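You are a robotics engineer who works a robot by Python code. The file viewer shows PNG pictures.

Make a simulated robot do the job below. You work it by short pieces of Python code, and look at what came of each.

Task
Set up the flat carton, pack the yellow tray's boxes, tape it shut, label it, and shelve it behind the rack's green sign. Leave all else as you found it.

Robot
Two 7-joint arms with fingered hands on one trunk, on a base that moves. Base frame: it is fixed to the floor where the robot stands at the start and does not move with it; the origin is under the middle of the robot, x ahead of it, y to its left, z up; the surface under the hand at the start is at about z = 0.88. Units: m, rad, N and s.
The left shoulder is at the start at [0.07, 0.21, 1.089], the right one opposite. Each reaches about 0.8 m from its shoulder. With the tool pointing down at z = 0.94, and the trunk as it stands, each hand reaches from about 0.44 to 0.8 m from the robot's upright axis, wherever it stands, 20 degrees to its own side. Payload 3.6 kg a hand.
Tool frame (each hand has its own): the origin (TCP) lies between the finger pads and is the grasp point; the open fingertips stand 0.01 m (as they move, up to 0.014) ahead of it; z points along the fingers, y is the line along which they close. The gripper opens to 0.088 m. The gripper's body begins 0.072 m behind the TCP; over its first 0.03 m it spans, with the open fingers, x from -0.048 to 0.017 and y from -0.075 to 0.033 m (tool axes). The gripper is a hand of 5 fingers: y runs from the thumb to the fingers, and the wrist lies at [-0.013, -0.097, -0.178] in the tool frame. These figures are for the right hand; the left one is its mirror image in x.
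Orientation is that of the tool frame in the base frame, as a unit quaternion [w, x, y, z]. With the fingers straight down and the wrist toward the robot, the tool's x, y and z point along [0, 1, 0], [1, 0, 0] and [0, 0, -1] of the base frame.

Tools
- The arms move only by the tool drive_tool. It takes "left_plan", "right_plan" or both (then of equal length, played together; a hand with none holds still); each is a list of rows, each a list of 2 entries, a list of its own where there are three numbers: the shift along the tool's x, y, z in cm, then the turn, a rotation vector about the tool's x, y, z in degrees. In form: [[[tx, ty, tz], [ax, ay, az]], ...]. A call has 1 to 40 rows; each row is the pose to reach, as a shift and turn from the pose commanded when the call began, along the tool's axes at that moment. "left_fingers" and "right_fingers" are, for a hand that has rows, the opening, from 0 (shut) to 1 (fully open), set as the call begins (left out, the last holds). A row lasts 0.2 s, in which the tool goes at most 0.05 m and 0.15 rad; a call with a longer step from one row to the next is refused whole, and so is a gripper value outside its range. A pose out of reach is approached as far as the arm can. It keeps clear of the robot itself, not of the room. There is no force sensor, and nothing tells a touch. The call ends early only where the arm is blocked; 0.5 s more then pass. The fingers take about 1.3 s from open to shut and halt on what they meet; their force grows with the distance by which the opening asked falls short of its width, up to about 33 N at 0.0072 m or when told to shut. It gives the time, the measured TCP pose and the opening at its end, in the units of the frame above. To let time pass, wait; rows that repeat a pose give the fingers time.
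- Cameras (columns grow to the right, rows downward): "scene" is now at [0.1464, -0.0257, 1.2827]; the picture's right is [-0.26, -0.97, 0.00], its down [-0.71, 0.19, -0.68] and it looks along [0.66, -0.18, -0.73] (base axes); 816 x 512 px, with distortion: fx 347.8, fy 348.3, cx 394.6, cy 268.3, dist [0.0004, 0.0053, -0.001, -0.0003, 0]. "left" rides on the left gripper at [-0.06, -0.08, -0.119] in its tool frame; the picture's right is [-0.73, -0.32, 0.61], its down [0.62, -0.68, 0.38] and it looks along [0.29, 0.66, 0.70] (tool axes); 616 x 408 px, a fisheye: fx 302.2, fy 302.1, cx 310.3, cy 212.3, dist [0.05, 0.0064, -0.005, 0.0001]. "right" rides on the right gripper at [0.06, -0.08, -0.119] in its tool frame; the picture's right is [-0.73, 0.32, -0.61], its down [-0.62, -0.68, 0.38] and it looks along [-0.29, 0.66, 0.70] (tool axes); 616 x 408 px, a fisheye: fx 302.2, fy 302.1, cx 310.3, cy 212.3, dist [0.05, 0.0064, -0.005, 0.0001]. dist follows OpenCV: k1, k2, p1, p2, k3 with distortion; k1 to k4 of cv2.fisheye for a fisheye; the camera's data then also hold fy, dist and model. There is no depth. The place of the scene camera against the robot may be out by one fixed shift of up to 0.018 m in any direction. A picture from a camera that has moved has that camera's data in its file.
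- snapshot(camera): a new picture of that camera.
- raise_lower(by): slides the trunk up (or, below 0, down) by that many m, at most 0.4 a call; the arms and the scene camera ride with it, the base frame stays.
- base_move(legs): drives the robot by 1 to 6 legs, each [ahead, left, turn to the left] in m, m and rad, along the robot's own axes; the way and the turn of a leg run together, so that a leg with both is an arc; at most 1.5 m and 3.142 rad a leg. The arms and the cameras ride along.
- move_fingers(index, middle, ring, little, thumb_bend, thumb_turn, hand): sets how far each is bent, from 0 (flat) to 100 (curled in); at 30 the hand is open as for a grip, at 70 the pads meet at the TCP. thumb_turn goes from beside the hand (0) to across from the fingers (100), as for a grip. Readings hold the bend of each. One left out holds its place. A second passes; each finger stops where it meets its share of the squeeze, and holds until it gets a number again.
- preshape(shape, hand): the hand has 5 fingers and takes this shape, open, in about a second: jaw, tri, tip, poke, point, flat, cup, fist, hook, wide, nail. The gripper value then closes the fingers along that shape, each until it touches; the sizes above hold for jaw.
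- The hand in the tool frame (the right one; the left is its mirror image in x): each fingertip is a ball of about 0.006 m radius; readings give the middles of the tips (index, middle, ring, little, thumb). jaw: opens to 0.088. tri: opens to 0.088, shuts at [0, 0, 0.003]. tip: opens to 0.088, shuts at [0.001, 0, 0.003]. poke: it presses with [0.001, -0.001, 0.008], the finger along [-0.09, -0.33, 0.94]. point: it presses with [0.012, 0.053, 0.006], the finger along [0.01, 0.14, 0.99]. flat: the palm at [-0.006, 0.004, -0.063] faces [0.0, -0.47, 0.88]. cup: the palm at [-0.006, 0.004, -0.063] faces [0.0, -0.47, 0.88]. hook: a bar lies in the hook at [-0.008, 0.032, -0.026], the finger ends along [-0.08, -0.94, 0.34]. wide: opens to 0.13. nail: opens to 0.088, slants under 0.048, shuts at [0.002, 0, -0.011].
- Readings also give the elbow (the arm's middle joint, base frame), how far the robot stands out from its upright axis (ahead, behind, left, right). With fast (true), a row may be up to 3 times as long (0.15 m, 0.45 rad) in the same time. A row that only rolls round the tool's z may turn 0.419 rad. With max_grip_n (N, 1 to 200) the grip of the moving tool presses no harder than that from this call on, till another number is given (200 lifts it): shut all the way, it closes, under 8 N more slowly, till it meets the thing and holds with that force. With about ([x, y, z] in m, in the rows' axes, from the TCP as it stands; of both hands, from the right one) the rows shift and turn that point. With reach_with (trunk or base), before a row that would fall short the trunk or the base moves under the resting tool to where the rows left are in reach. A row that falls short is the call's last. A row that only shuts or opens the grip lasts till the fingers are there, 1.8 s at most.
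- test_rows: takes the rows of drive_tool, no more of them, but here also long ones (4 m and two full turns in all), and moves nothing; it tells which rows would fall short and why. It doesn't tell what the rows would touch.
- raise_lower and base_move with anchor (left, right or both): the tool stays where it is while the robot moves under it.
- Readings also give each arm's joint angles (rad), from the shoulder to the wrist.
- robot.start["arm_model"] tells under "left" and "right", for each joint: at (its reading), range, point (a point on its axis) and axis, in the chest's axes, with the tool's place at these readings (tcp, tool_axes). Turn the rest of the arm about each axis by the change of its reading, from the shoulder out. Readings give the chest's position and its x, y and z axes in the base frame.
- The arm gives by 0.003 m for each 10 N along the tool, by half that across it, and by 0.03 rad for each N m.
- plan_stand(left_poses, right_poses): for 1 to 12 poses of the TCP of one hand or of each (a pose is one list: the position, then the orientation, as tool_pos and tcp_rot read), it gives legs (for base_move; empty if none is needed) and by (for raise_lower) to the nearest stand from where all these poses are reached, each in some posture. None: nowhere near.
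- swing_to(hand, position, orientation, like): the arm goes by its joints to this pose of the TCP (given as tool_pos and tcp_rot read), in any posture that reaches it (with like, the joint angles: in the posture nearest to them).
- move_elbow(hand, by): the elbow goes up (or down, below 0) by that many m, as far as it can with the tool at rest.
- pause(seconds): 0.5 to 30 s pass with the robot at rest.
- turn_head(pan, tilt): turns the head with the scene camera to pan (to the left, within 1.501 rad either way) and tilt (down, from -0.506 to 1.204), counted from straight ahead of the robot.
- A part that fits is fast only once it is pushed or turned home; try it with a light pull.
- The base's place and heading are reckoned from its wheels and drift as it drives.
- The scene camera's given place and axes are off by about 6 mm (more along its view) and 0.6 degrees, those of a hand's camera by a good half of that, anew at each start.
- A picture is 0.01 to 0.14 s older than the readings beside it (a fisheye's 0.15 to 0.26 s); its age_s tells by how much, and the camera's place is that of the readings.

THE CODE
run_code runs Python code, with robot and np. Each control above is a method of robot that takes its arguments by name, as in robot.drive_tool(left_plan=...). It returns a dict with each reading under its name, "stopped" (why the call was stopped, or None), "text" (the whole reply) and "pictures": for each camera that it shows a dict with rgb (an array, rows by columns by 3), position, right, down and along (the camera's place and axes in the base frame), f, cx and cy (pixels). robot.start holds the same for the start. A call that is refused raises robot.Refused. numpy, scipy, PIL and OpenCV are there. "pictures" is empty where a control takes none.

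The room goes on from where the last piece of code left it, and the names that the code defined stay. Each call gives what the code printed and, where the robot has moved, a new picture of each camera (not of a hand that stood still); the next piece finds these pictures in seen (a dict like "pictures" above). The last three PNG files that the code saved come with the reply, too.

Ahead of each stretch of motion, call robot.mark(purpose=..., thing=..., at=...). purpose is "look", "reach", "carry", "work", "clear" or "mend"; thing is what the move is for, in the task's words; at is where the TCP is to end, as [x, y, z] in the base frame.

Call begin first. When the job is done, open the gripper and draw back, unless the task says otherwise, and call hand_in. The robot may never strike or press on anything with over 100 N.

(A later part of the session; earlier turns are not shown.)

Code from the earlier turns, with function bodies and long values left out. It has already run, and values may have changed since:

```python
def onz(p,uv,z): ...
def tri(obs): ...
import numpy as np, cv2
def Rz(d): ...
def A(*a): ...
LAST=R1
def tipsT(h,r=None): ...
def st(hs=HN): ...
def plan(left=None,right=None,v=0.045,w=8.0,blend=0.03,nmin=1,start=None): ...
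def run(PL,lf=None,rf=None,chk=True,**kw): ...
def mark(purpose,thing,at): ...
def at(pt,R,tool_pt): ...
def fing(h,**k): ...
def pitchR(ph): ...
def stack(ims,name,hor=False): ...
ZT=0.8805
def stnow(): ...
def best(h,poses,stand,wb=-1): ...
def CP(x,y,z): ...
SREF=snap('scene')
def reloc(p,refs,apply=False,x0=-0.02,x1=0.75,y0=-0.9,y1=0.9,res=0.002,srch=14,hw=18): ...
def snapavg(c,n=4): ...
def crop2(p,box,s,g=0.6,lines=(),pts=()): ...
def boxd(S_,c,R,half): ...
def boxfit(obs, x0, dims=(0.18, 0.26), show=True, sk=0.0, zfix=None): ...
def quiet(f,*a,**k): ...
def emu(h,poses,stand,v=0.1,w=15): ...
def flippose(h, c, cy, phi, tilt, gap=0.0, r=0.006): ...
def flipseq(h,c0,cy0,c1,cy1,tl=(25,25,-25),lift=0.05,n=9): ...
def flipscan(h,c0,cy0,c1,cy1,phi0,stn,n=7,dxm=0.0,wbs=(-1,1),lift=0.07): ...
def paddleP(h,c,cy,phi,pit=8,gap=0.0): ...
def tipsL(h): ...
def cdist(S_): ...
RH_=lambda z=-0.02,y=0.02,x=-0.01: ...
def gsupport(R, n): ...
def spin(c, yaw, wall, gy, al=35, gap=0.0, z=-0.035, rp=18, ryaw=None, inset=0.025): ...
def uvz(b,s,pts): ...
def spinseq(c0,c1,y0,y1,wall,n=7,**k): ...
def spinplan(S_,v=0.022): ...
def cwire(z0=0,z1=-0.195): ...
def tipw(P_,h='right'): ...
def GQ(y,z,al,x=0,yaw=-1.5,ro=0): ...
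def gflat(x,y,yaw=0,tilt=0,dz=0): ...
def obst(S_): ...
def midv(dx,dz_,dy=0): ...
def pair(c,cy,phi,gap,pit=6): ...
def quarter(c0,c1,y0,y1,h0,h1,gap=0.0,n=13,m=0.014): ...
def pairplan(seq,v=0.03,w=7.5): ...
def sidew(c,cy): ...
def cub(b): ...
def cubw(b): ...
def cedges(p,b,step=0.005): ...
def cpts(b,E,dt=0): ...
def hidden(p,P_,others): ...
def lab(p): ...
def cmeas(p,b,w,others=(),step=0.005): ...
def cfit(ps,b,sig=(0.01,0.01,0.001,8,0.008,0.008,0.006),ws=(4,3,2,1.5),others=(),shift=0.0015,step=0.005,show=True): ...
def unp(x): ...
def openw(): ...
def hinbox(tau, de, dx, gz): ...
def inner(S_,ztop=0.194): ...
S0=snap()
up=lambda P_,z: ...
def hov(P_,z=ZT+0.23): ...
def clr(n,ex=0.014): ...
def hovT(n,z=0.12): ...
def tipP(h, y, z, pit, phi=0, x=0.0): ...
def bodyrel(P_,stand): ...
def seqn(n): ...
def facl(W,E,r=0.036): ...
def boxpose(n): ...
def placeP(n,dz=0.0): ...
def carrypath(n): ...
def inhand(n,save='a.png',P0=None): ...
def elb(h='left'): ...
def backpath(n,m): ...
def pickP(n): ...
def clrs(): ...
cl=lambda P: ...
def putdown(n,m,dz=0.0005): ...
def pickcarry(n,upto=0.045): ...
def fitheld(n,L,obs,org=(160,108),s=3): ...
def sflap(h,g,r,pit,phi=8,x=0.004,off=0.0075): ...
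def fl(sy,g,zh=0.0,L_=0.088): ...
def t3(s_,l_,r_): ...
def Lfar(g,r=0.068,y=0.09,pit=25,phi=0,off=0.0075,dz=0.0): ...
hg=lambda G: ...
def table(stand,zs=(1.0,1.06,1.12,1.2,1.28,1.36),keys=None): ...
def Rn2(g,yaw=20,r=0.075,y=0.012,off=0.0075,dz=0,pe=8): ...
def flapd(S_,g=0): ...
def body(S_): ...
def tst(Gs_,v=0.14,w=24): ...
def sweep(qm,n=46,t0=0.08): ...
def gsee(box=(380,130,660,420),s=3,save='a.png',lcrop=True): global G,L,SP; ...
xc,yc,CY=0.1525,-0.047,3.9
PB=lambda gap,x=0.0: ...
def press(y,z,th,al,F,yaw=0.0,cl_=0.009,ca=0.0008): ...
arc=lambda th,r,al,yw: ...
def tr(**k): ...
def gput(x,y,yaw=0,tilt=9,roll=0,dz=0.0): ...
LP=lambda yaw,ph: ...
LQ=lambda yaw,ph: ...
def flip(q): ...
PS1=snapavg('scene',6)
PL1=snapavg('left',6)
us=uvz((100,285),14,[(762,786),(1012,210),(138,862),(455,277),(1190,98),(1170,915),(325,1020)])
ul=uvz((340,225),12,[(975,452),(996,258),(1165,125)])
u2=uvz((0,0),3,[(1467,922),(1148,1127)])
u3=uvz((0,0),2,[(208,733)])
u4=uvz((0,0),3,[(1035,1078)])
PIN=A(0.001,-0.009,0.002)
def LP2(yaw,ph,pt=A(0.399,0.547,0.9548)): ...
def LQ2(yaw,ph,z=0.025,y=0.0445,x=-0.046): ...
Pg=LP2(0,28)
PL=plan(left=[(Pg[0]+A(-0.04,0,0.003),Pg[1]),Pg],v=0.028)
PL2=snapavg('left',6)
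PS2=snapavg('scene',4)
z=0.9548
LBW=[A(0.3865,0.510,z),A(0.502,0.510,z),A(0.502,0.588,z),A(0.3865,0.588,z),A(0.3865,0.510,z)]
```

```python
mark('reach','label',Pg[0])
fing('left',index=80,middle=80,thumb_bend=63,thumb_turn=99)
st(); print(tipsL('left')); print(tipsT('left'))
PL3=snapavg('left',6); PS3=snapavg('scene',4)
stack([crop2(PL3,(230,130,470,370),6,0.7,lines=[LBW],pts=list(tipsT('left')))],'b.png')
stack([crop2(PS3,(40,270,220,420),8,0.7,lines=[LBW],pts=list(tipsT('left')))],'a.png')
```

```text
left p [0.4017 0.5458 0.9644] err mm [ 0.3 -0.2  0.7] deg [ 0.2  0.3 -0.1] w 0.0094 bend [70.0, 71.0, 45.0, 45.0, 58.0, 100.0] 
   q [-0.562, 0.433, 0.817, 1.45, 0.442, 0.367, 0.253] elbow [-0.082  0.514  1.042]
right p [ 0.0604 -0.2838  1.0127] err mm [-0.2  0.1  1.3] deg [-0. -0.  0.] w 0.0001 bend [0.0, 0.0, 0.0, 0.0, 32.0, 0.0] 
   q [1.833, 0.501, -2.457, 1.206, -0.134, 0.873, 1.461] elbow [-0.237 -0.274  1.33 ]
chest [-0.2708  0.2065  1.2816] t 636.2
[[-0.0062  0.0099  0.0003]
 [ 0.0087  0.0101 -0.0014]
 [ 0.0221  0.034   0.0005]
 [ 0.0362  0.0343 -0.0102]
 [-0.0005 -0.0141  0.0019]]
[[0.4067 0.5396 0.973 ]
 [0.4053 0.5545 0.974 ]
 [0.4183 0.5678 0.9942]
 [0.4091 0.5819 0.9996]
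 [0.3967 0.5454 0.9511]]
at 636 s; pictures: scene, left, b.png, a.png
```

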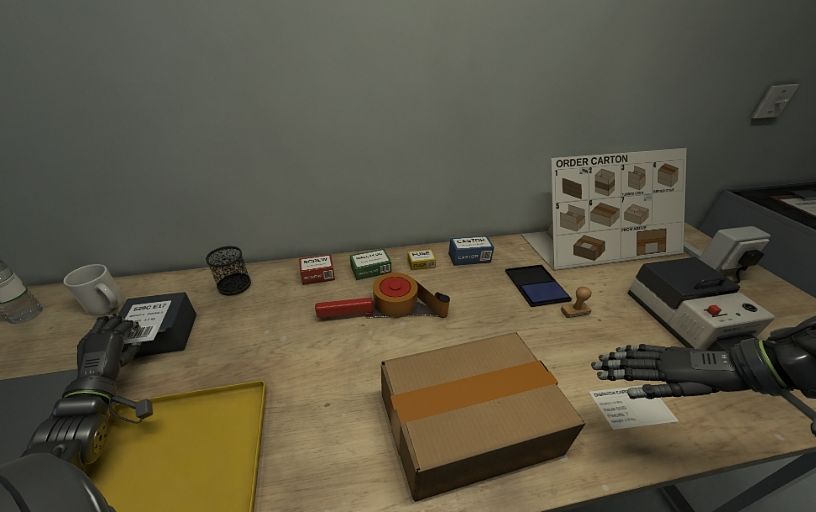

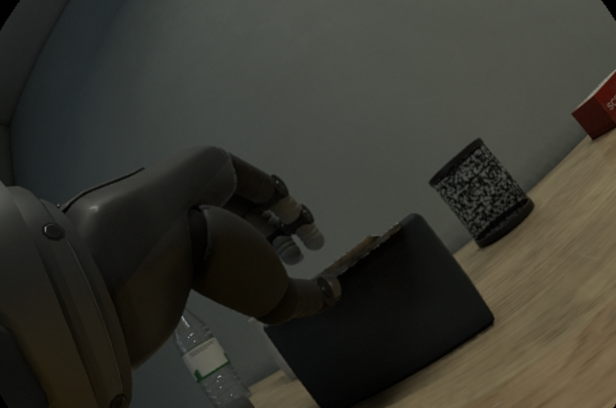

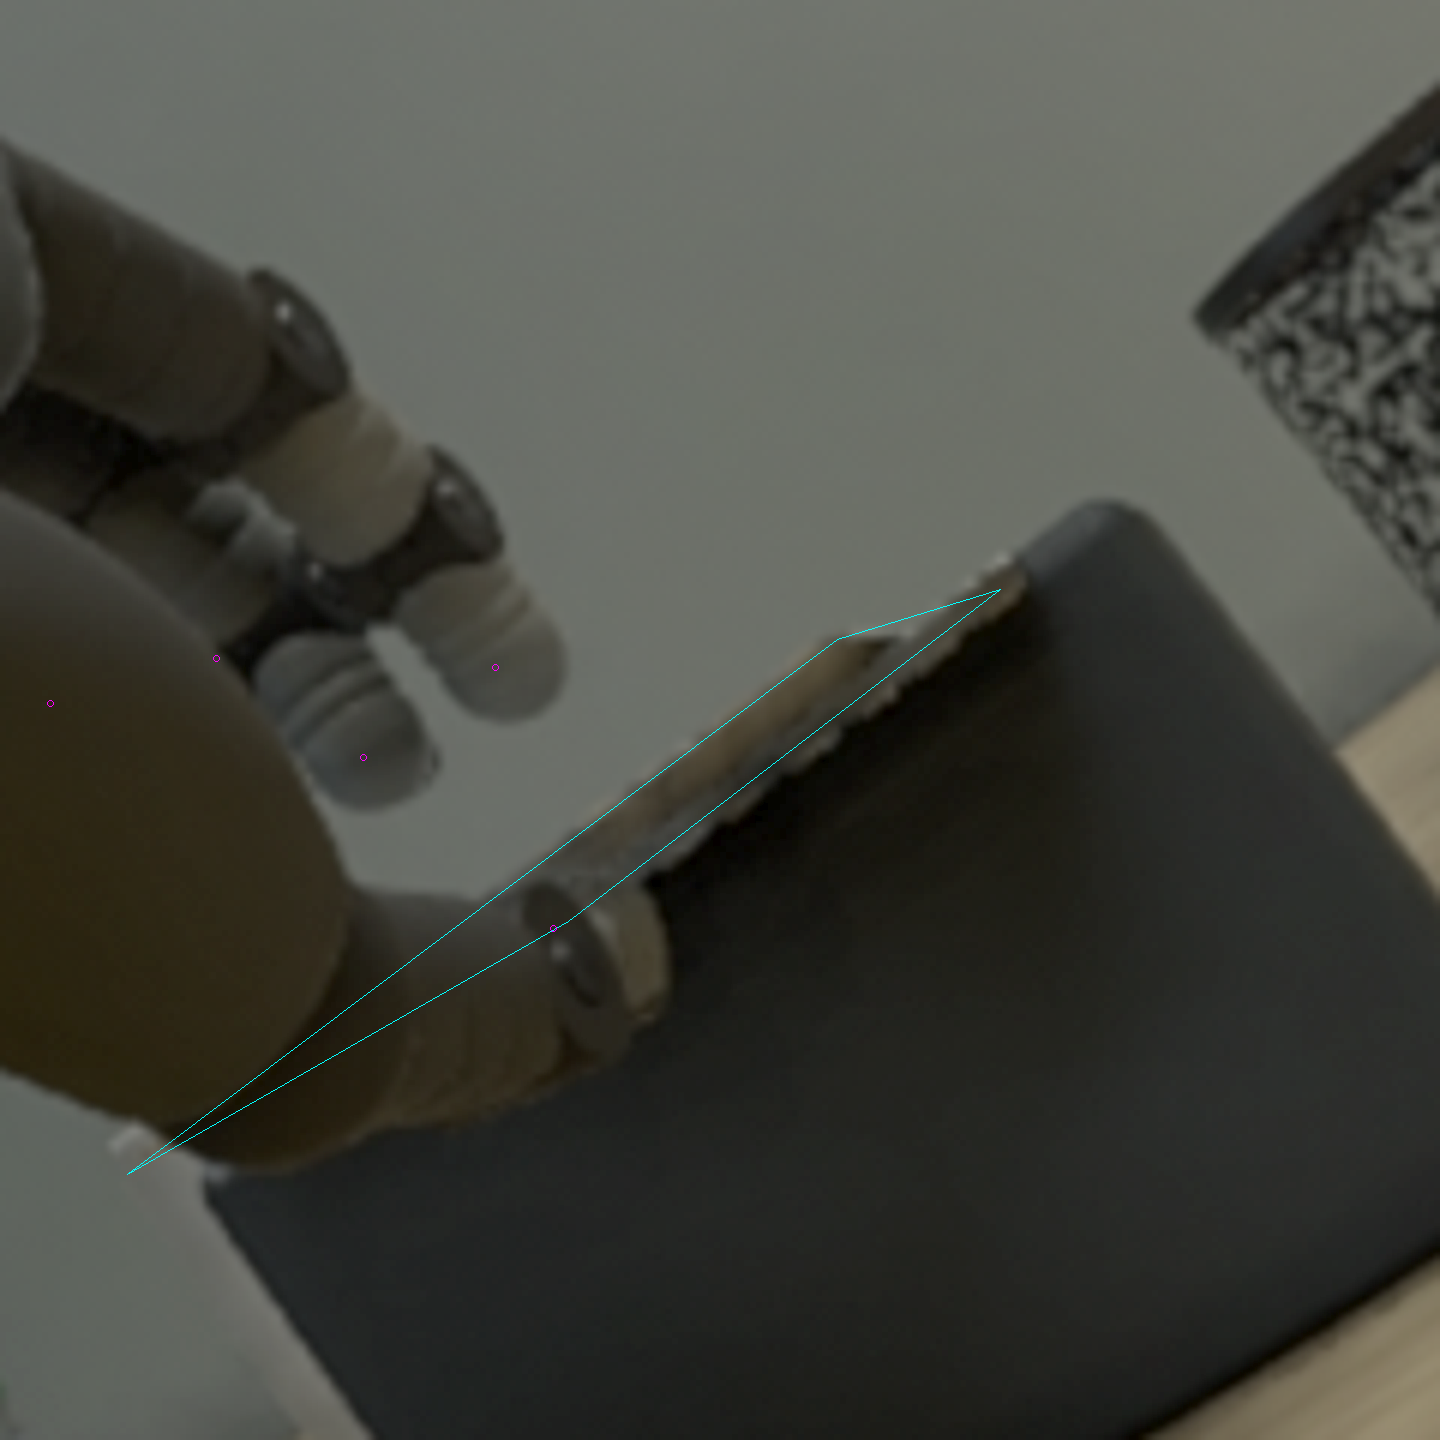

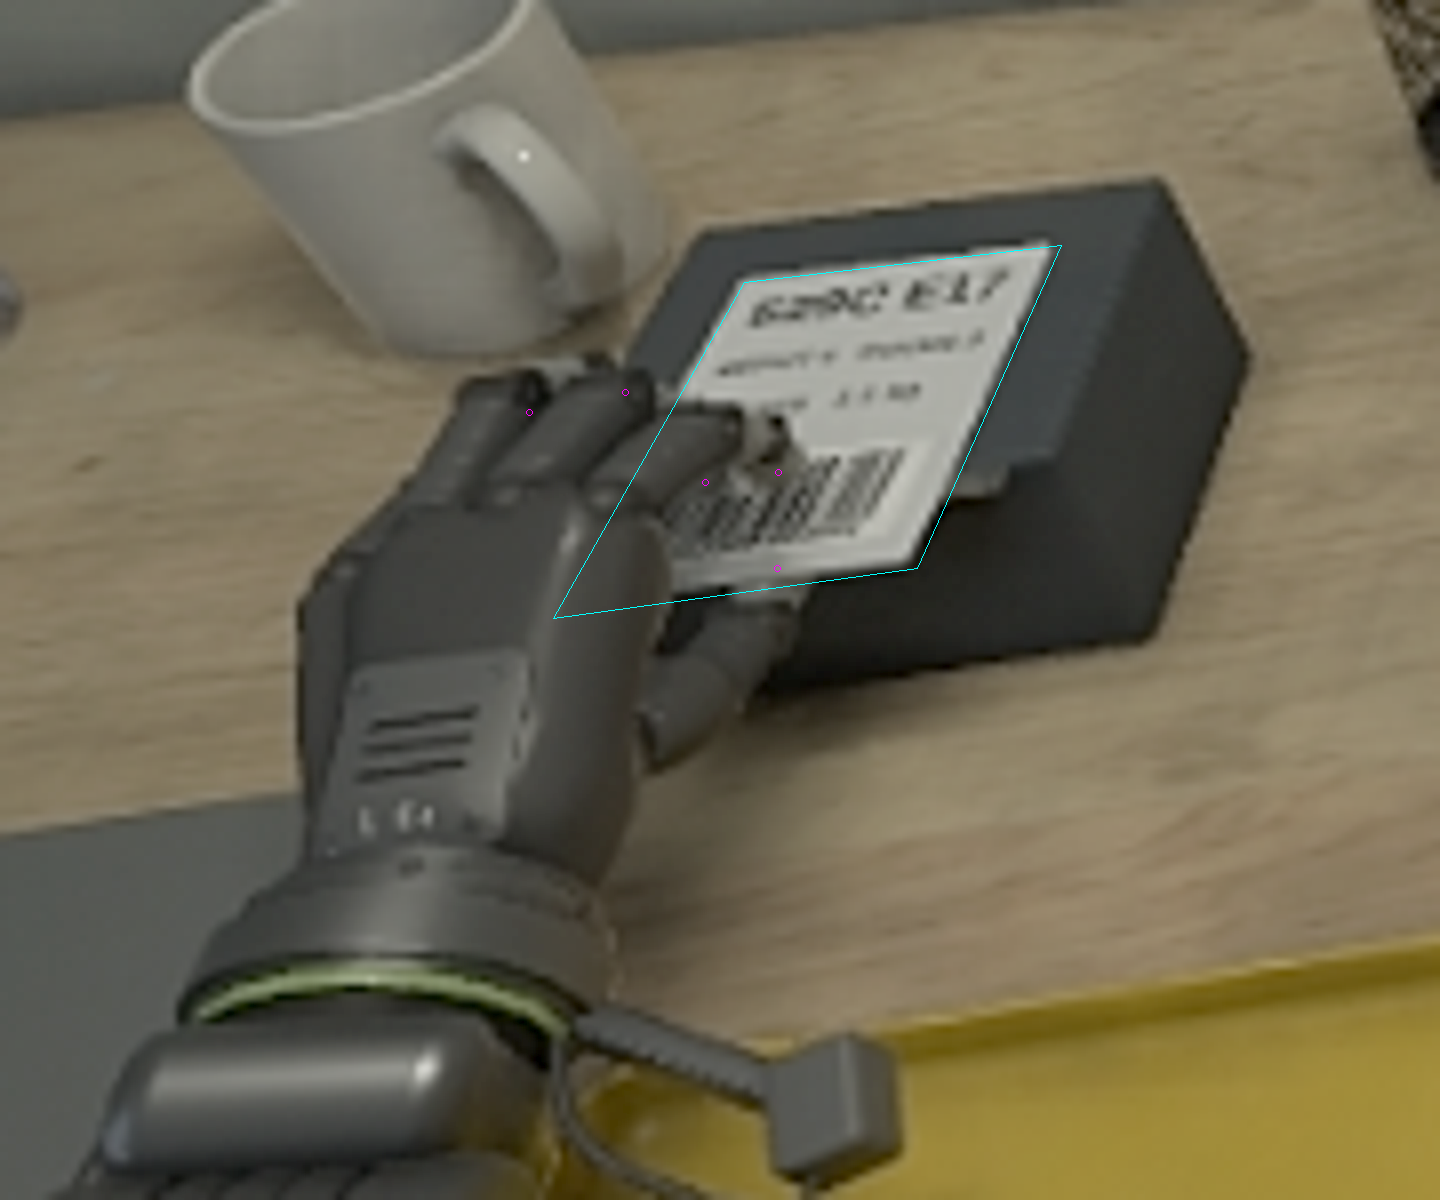

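```python
fing('left',index=86,middle=86)
st(); print(tipsL('left')); print(tipsT('left'))
PL3=snapavg('left',6); PS3=snapavg('scene',4)
stack([crop2(PL3,(230,130,470,370),6,0.7,lines=[LBW],pts=list(tipsT('left')))],'b.png')
stack([crop2(PS3,(40,270,220,420),8,0.7,lines=[LBW],pts=list(tipsT('left')))],'a.png')
```

```text
left p [0.4012 0.5457 0.9647] err mm [-0.2 -0.3  1. ] deg [ 0.2  0.3 -0.1] w 0.0017 bend [79.0, 83.0, 45.0, 45.0, 66.0, 100.0] 
   q [-0.564, 0.431, 0.817, 1.45, 0.442, 0.365, 0.253] elbow [-0.083  0.516  1.042]
right p [ 0.0601 -0.284   1.0128] err mm [-0.5 -0.1  1.4] deg [-0. -0.  0.] w 0.0001 bend [0.0, 0.0, 0.0, 0.0, 32.0, 0.0] 
   q [1.833, 0.501, -2.457, 1.206, -0.134, 0.873, 1.461] elbow [-0.237 -0.274  1.33 ]
chest [-0.2712  0.2064  1.2816] t 637.7
[[-0.0032 -0.009  -0.0098]
 [ 0.0068 -0.0109 -0.0198]
 [ 0.0221  0.034   0.0005]
 [ 0.0362  0.0343 -0.0102]
 [-0.0014 -0.016   0.0036]]
[[0.3883 0.5426 0.9614]
 [0.3787 0.5526 0.9645]
 [0.4178 0.5677 0.9945]
 [0.4086 0.5818 0.9999]
 [0.3968 0.5444 0.9489]]
at 638 s; pictures: scene, left, b.png, a.png
```

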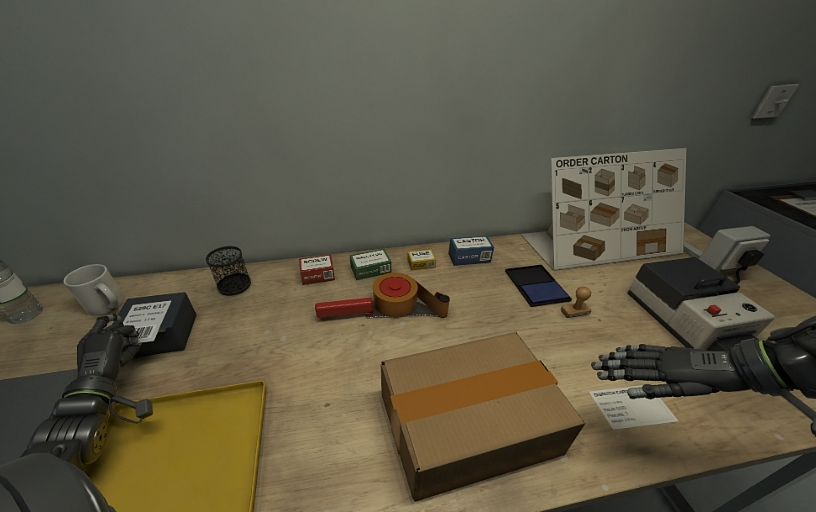

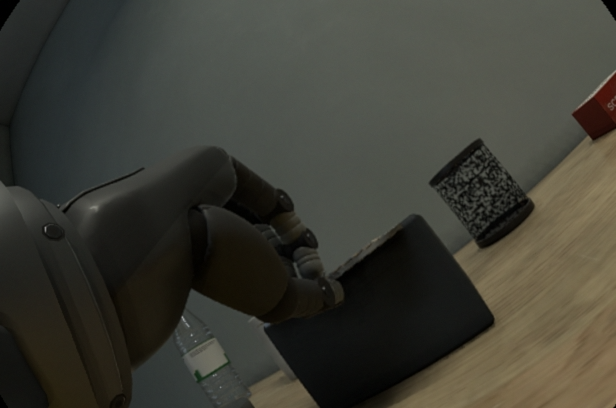

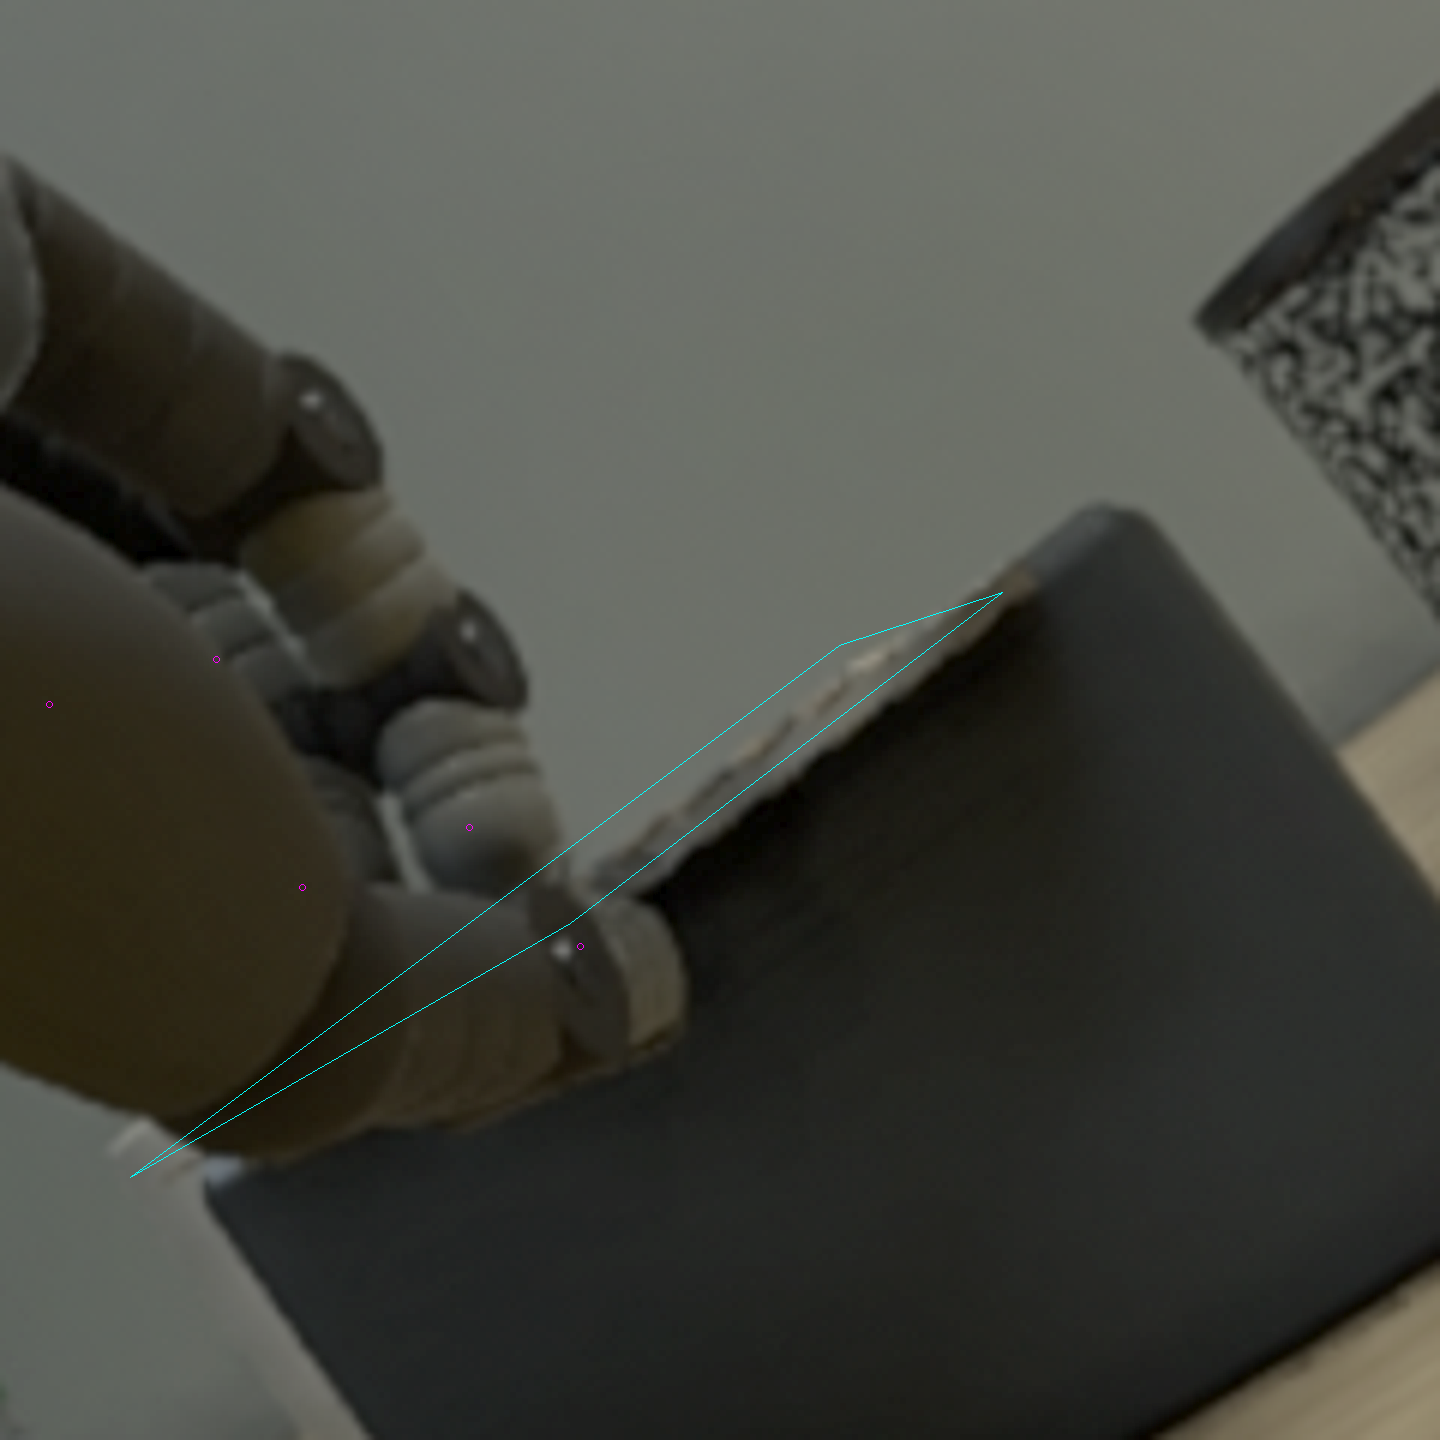

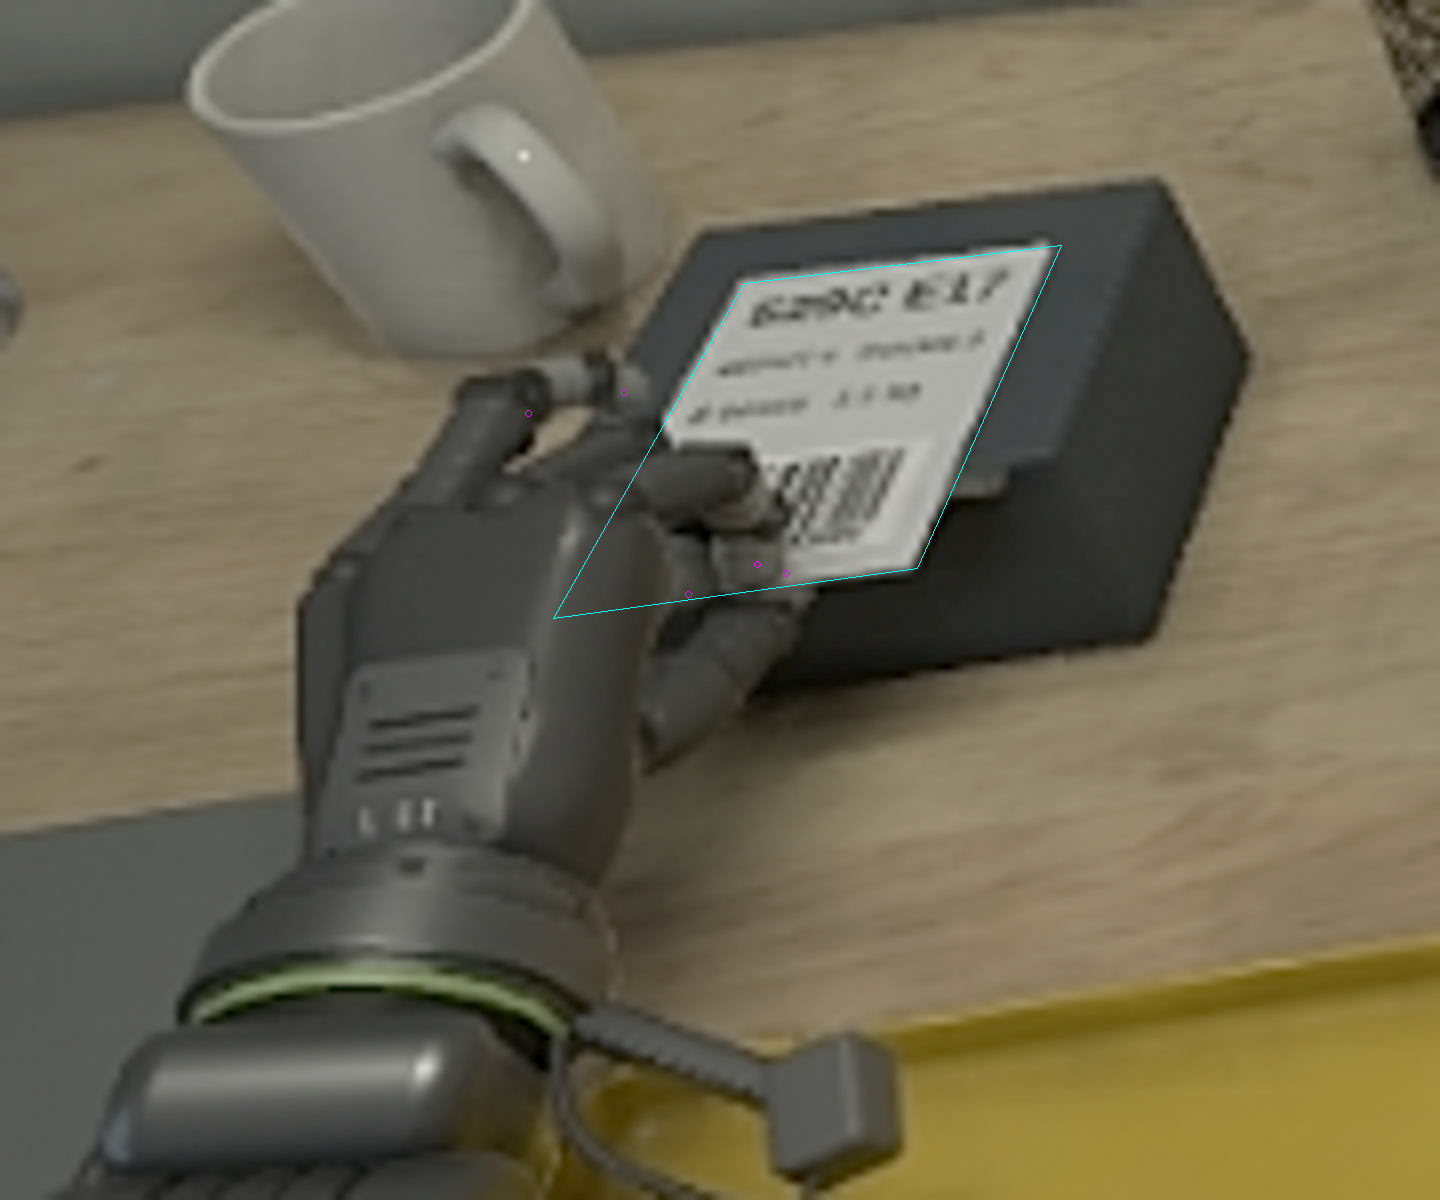

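```python
mark('mend','label',Pg[0])
fing('left',index=72,middle=72)
st(); print(tipsL('left')); print(tipsT('left'))
PL3=snapavg('left',4)
stack([crop2(PL3,(230,130,470,370),6,0.7,lines=[LBW],pts=list(tipsT('left')))],'b.png')
```

```text
left p [0.4021 0.5461 0.964 ] err mm [0.6 0.1 0.3] deg [ 0.2  0.1 -0.2] w 0.0002 bend [77.0, 77.0, 45.0, 45.0, 61.0, 100.0] 
   q [-0.562, 0.433, 0.817, 1.45, 0.442, 0.367, 0.255] elbow [-0.08   0.514  1.043]
right p [ 0.0605 -0.2839  1.0126] err mm [-0.1 -0.   1.2] deg [-0. -0.  0.] w 0.0001 bend [0.0, 0.0, 0.0, 0.0, 32.0, 0.0] 
   q [1.831, 0.499, -2.457, 1.206, -0.136, 0.873, 1.461] elbow [-0.237 -0.274  1.33 ]
chest [-0.2707  0.2063  1.2816] t 639.1
[[-0.0058 -0.0057 -0.0059]
 [ 0.0083 -0.0035 -0.0082]
 [ 0.0221  0.034   0.0005]
 [ 0.0362  0.0343 -0.0102]
 [-0.0011 -0.0168  0.0035]]
[[0.3942 0.5403 0.9617]
 [0.3932 0.5544 0.9648]
 [0.4186 0.5681 0.9938]
 [0.4093 0.5822 0.9992]
 [0.3973 0.5451 0.9475]]
at 639 s; pictures: scene, b.png
```

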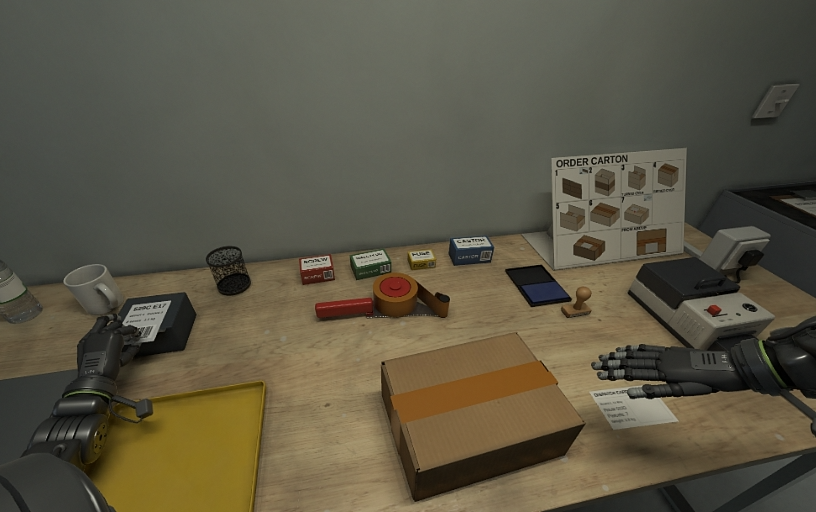

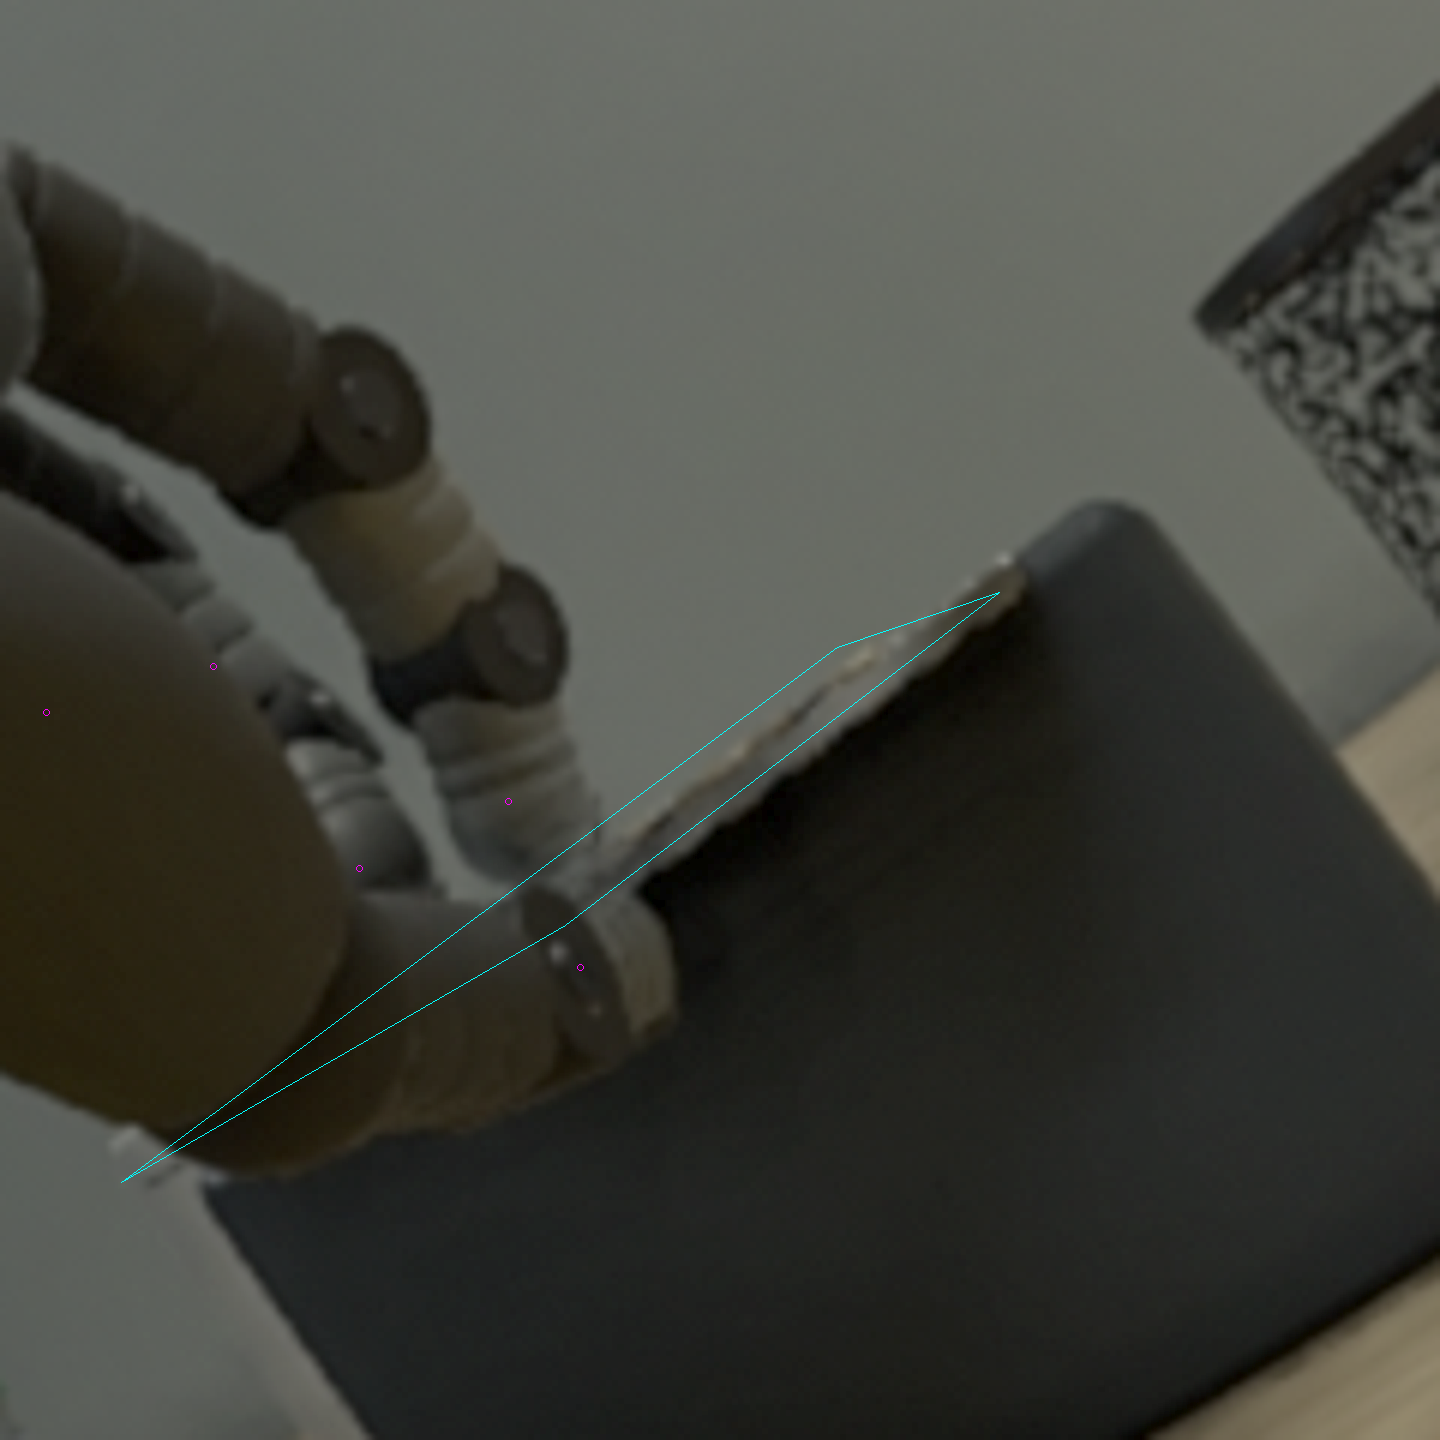

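```python
r=robot.snapshot(camera='left')
print({k:r[k] for k in r if k.startswith('left') or k=='clock'})
PL3=snapavg('left',4); PS3=snapavg('scene',4)
print(tipsL('left'))
stack([crop2(PL3,(230,130,470,370),6,0.7,lines=[LBW],pts=list(tipsT('left')))],'b.png')
stack([crop2(PS3,(40,270,220,420),8,0.7,lines=[LBW],pts=list(tipsT('left')))],'a.png')
```

```text
{}
[[-0.0058 -0.0057 -0.0059]
 [ 0.0083 -0.0035 -0.0082]
 [ 0.0221  0.034   0.0005]
 [ 0.0362  0.0343 -0.0102]
 [-0.0011 -0.0168  0.0035]]
at 639 s; pictures: b.png, a.png
```

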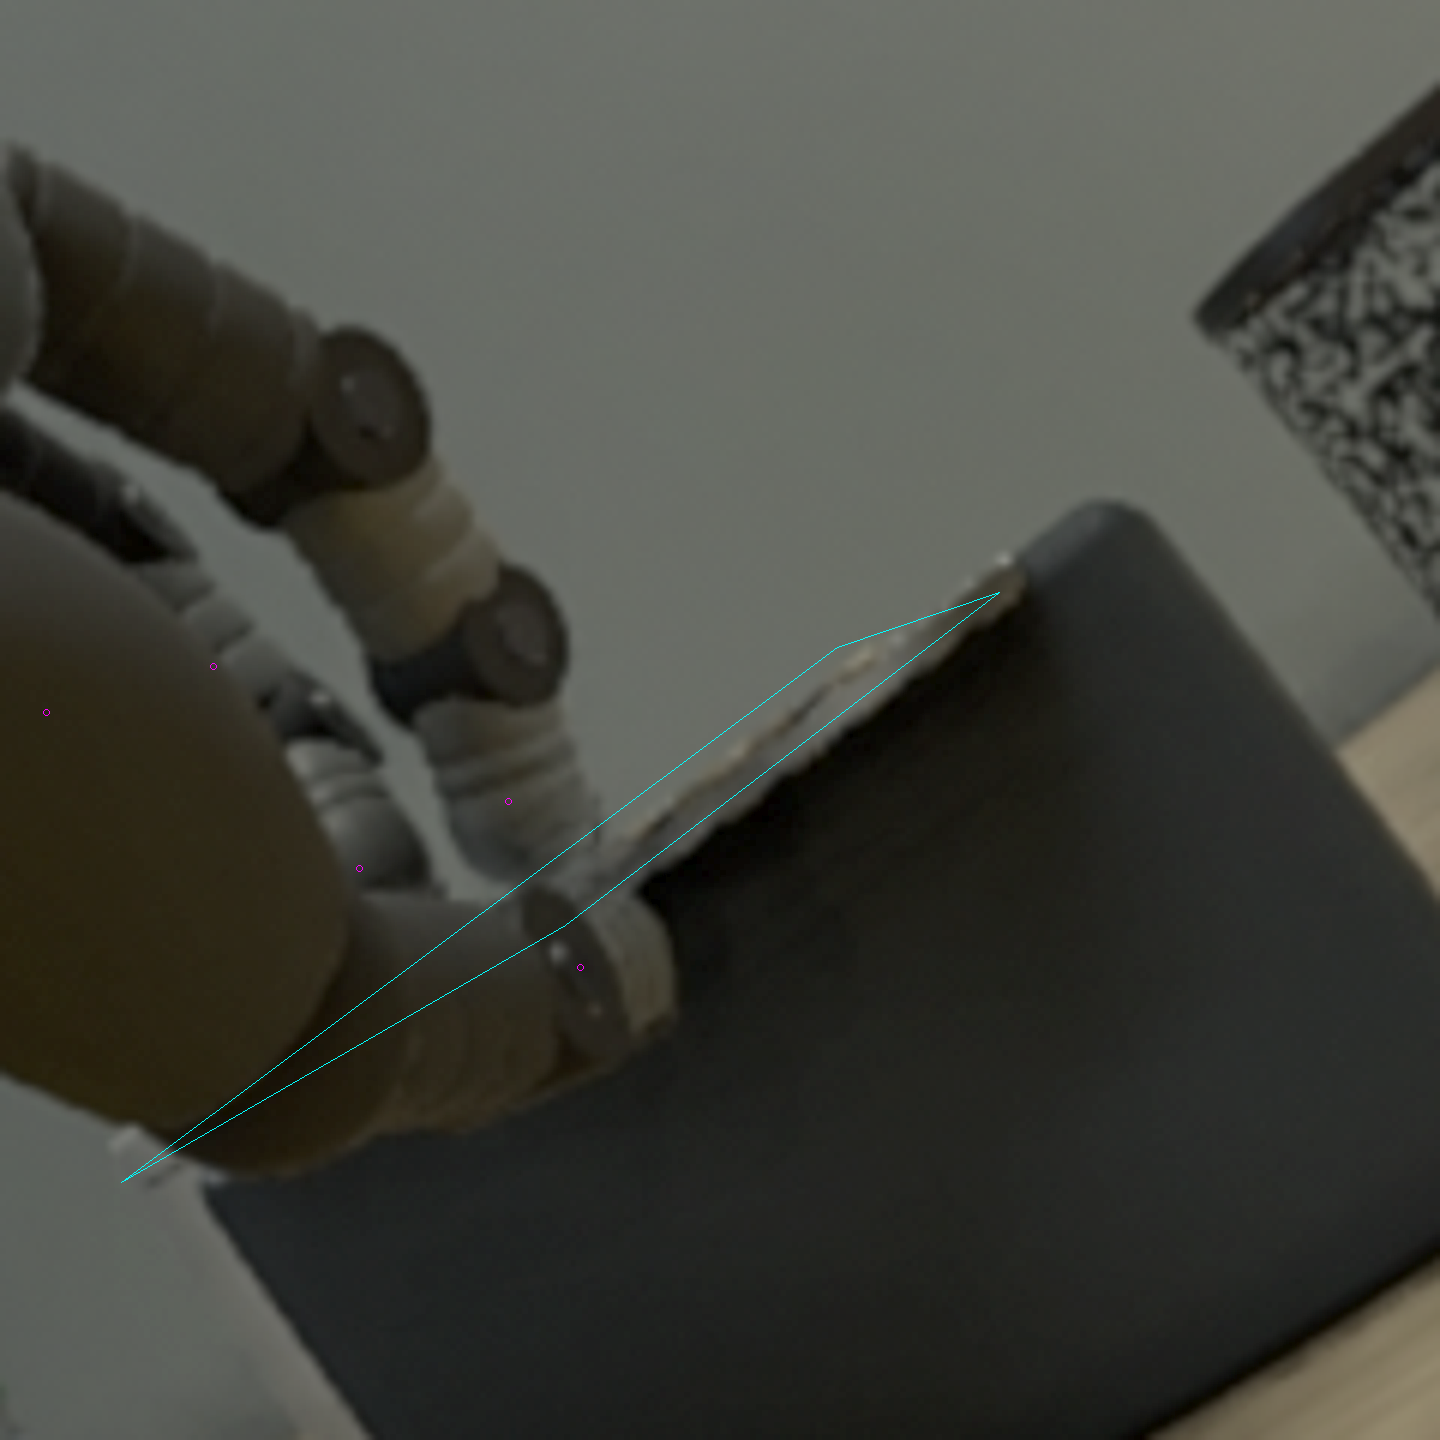

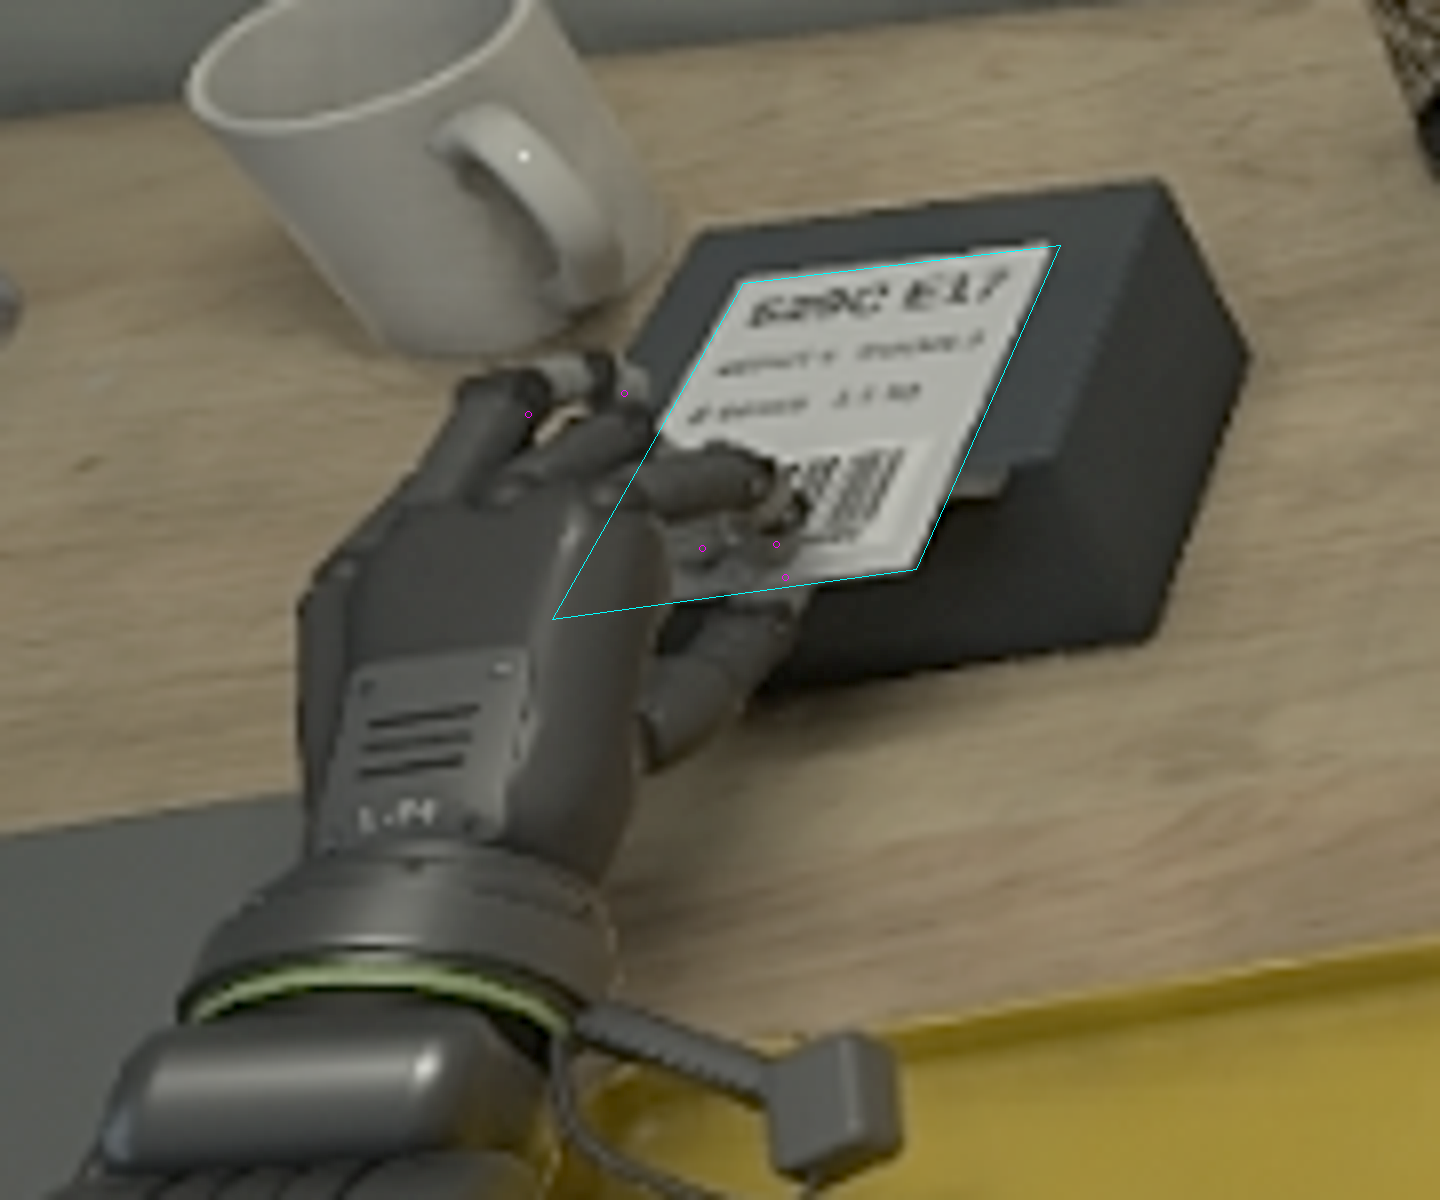

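```python
mark('reach','label',Pg[0])
fing('left',thumb_bend=73)
st(); print(tipsL('left')); print(tipsT('left'))
PL3=snapavg('left',4); PS3=snapavg('scene',4)
stack([crop2(PL3,(230,130,470,370),6,0.7,lines=[LBW],pts=list(tipsT('left')))],'b.png')
stack([crop2(PS3,(40,270,220,420),8,0.7,lines=[LBW],pts=list(tipsT('left')))],'a.png')
```

```text
left p [0.4001 0.5453 0.9651] err mm [-1.4 -0.7  1.4] deg [ 0.2  0.3 -0.1] w 0.0002 bend [74.0, 73.0, 45.0, 45.0, 67.0, 100.0] 
   q [-0.564, 0.431, 0.817, 1.452, 0.442, 0.365, 0.253] elbow [-0.082  0.518  1.043]
right p [ 0.0591 -0.2835  1.0133] err mm [-1.5  0.4  1.9] deg [-0. -0.  0.] w 0.0001 bend [0.0, 0.0, 0.0, 0.0, 32.0, 0.0] 
   q [1.831, 0.499, -2.457, 1.204, -0.134, 0.874, 1.461] elbow [-0.237 -0.274  1.33 ]
chest [-0.2714  0.2064  1.2816] t 640.3
[[-0.0048 -0.0022 -0.0014]
 [ 0.0088  0.0008 -0.0017]
 [ 0.0221  0.034   0.0005]
 [ 0.0362  0.0343 -0.0102]
 [-0.001  -0.0122  0.0031]]
[[0.3978 0.5405 0.9638]
 [0.3989 0.5541 0.9666]
 [0.4166 0.5673 0.9949]
 [0.4074 0.5814 1.0003]
 [0.397  0.5443 0.9529]]
at 640 s; pictures: scene, b.png, a.png
```

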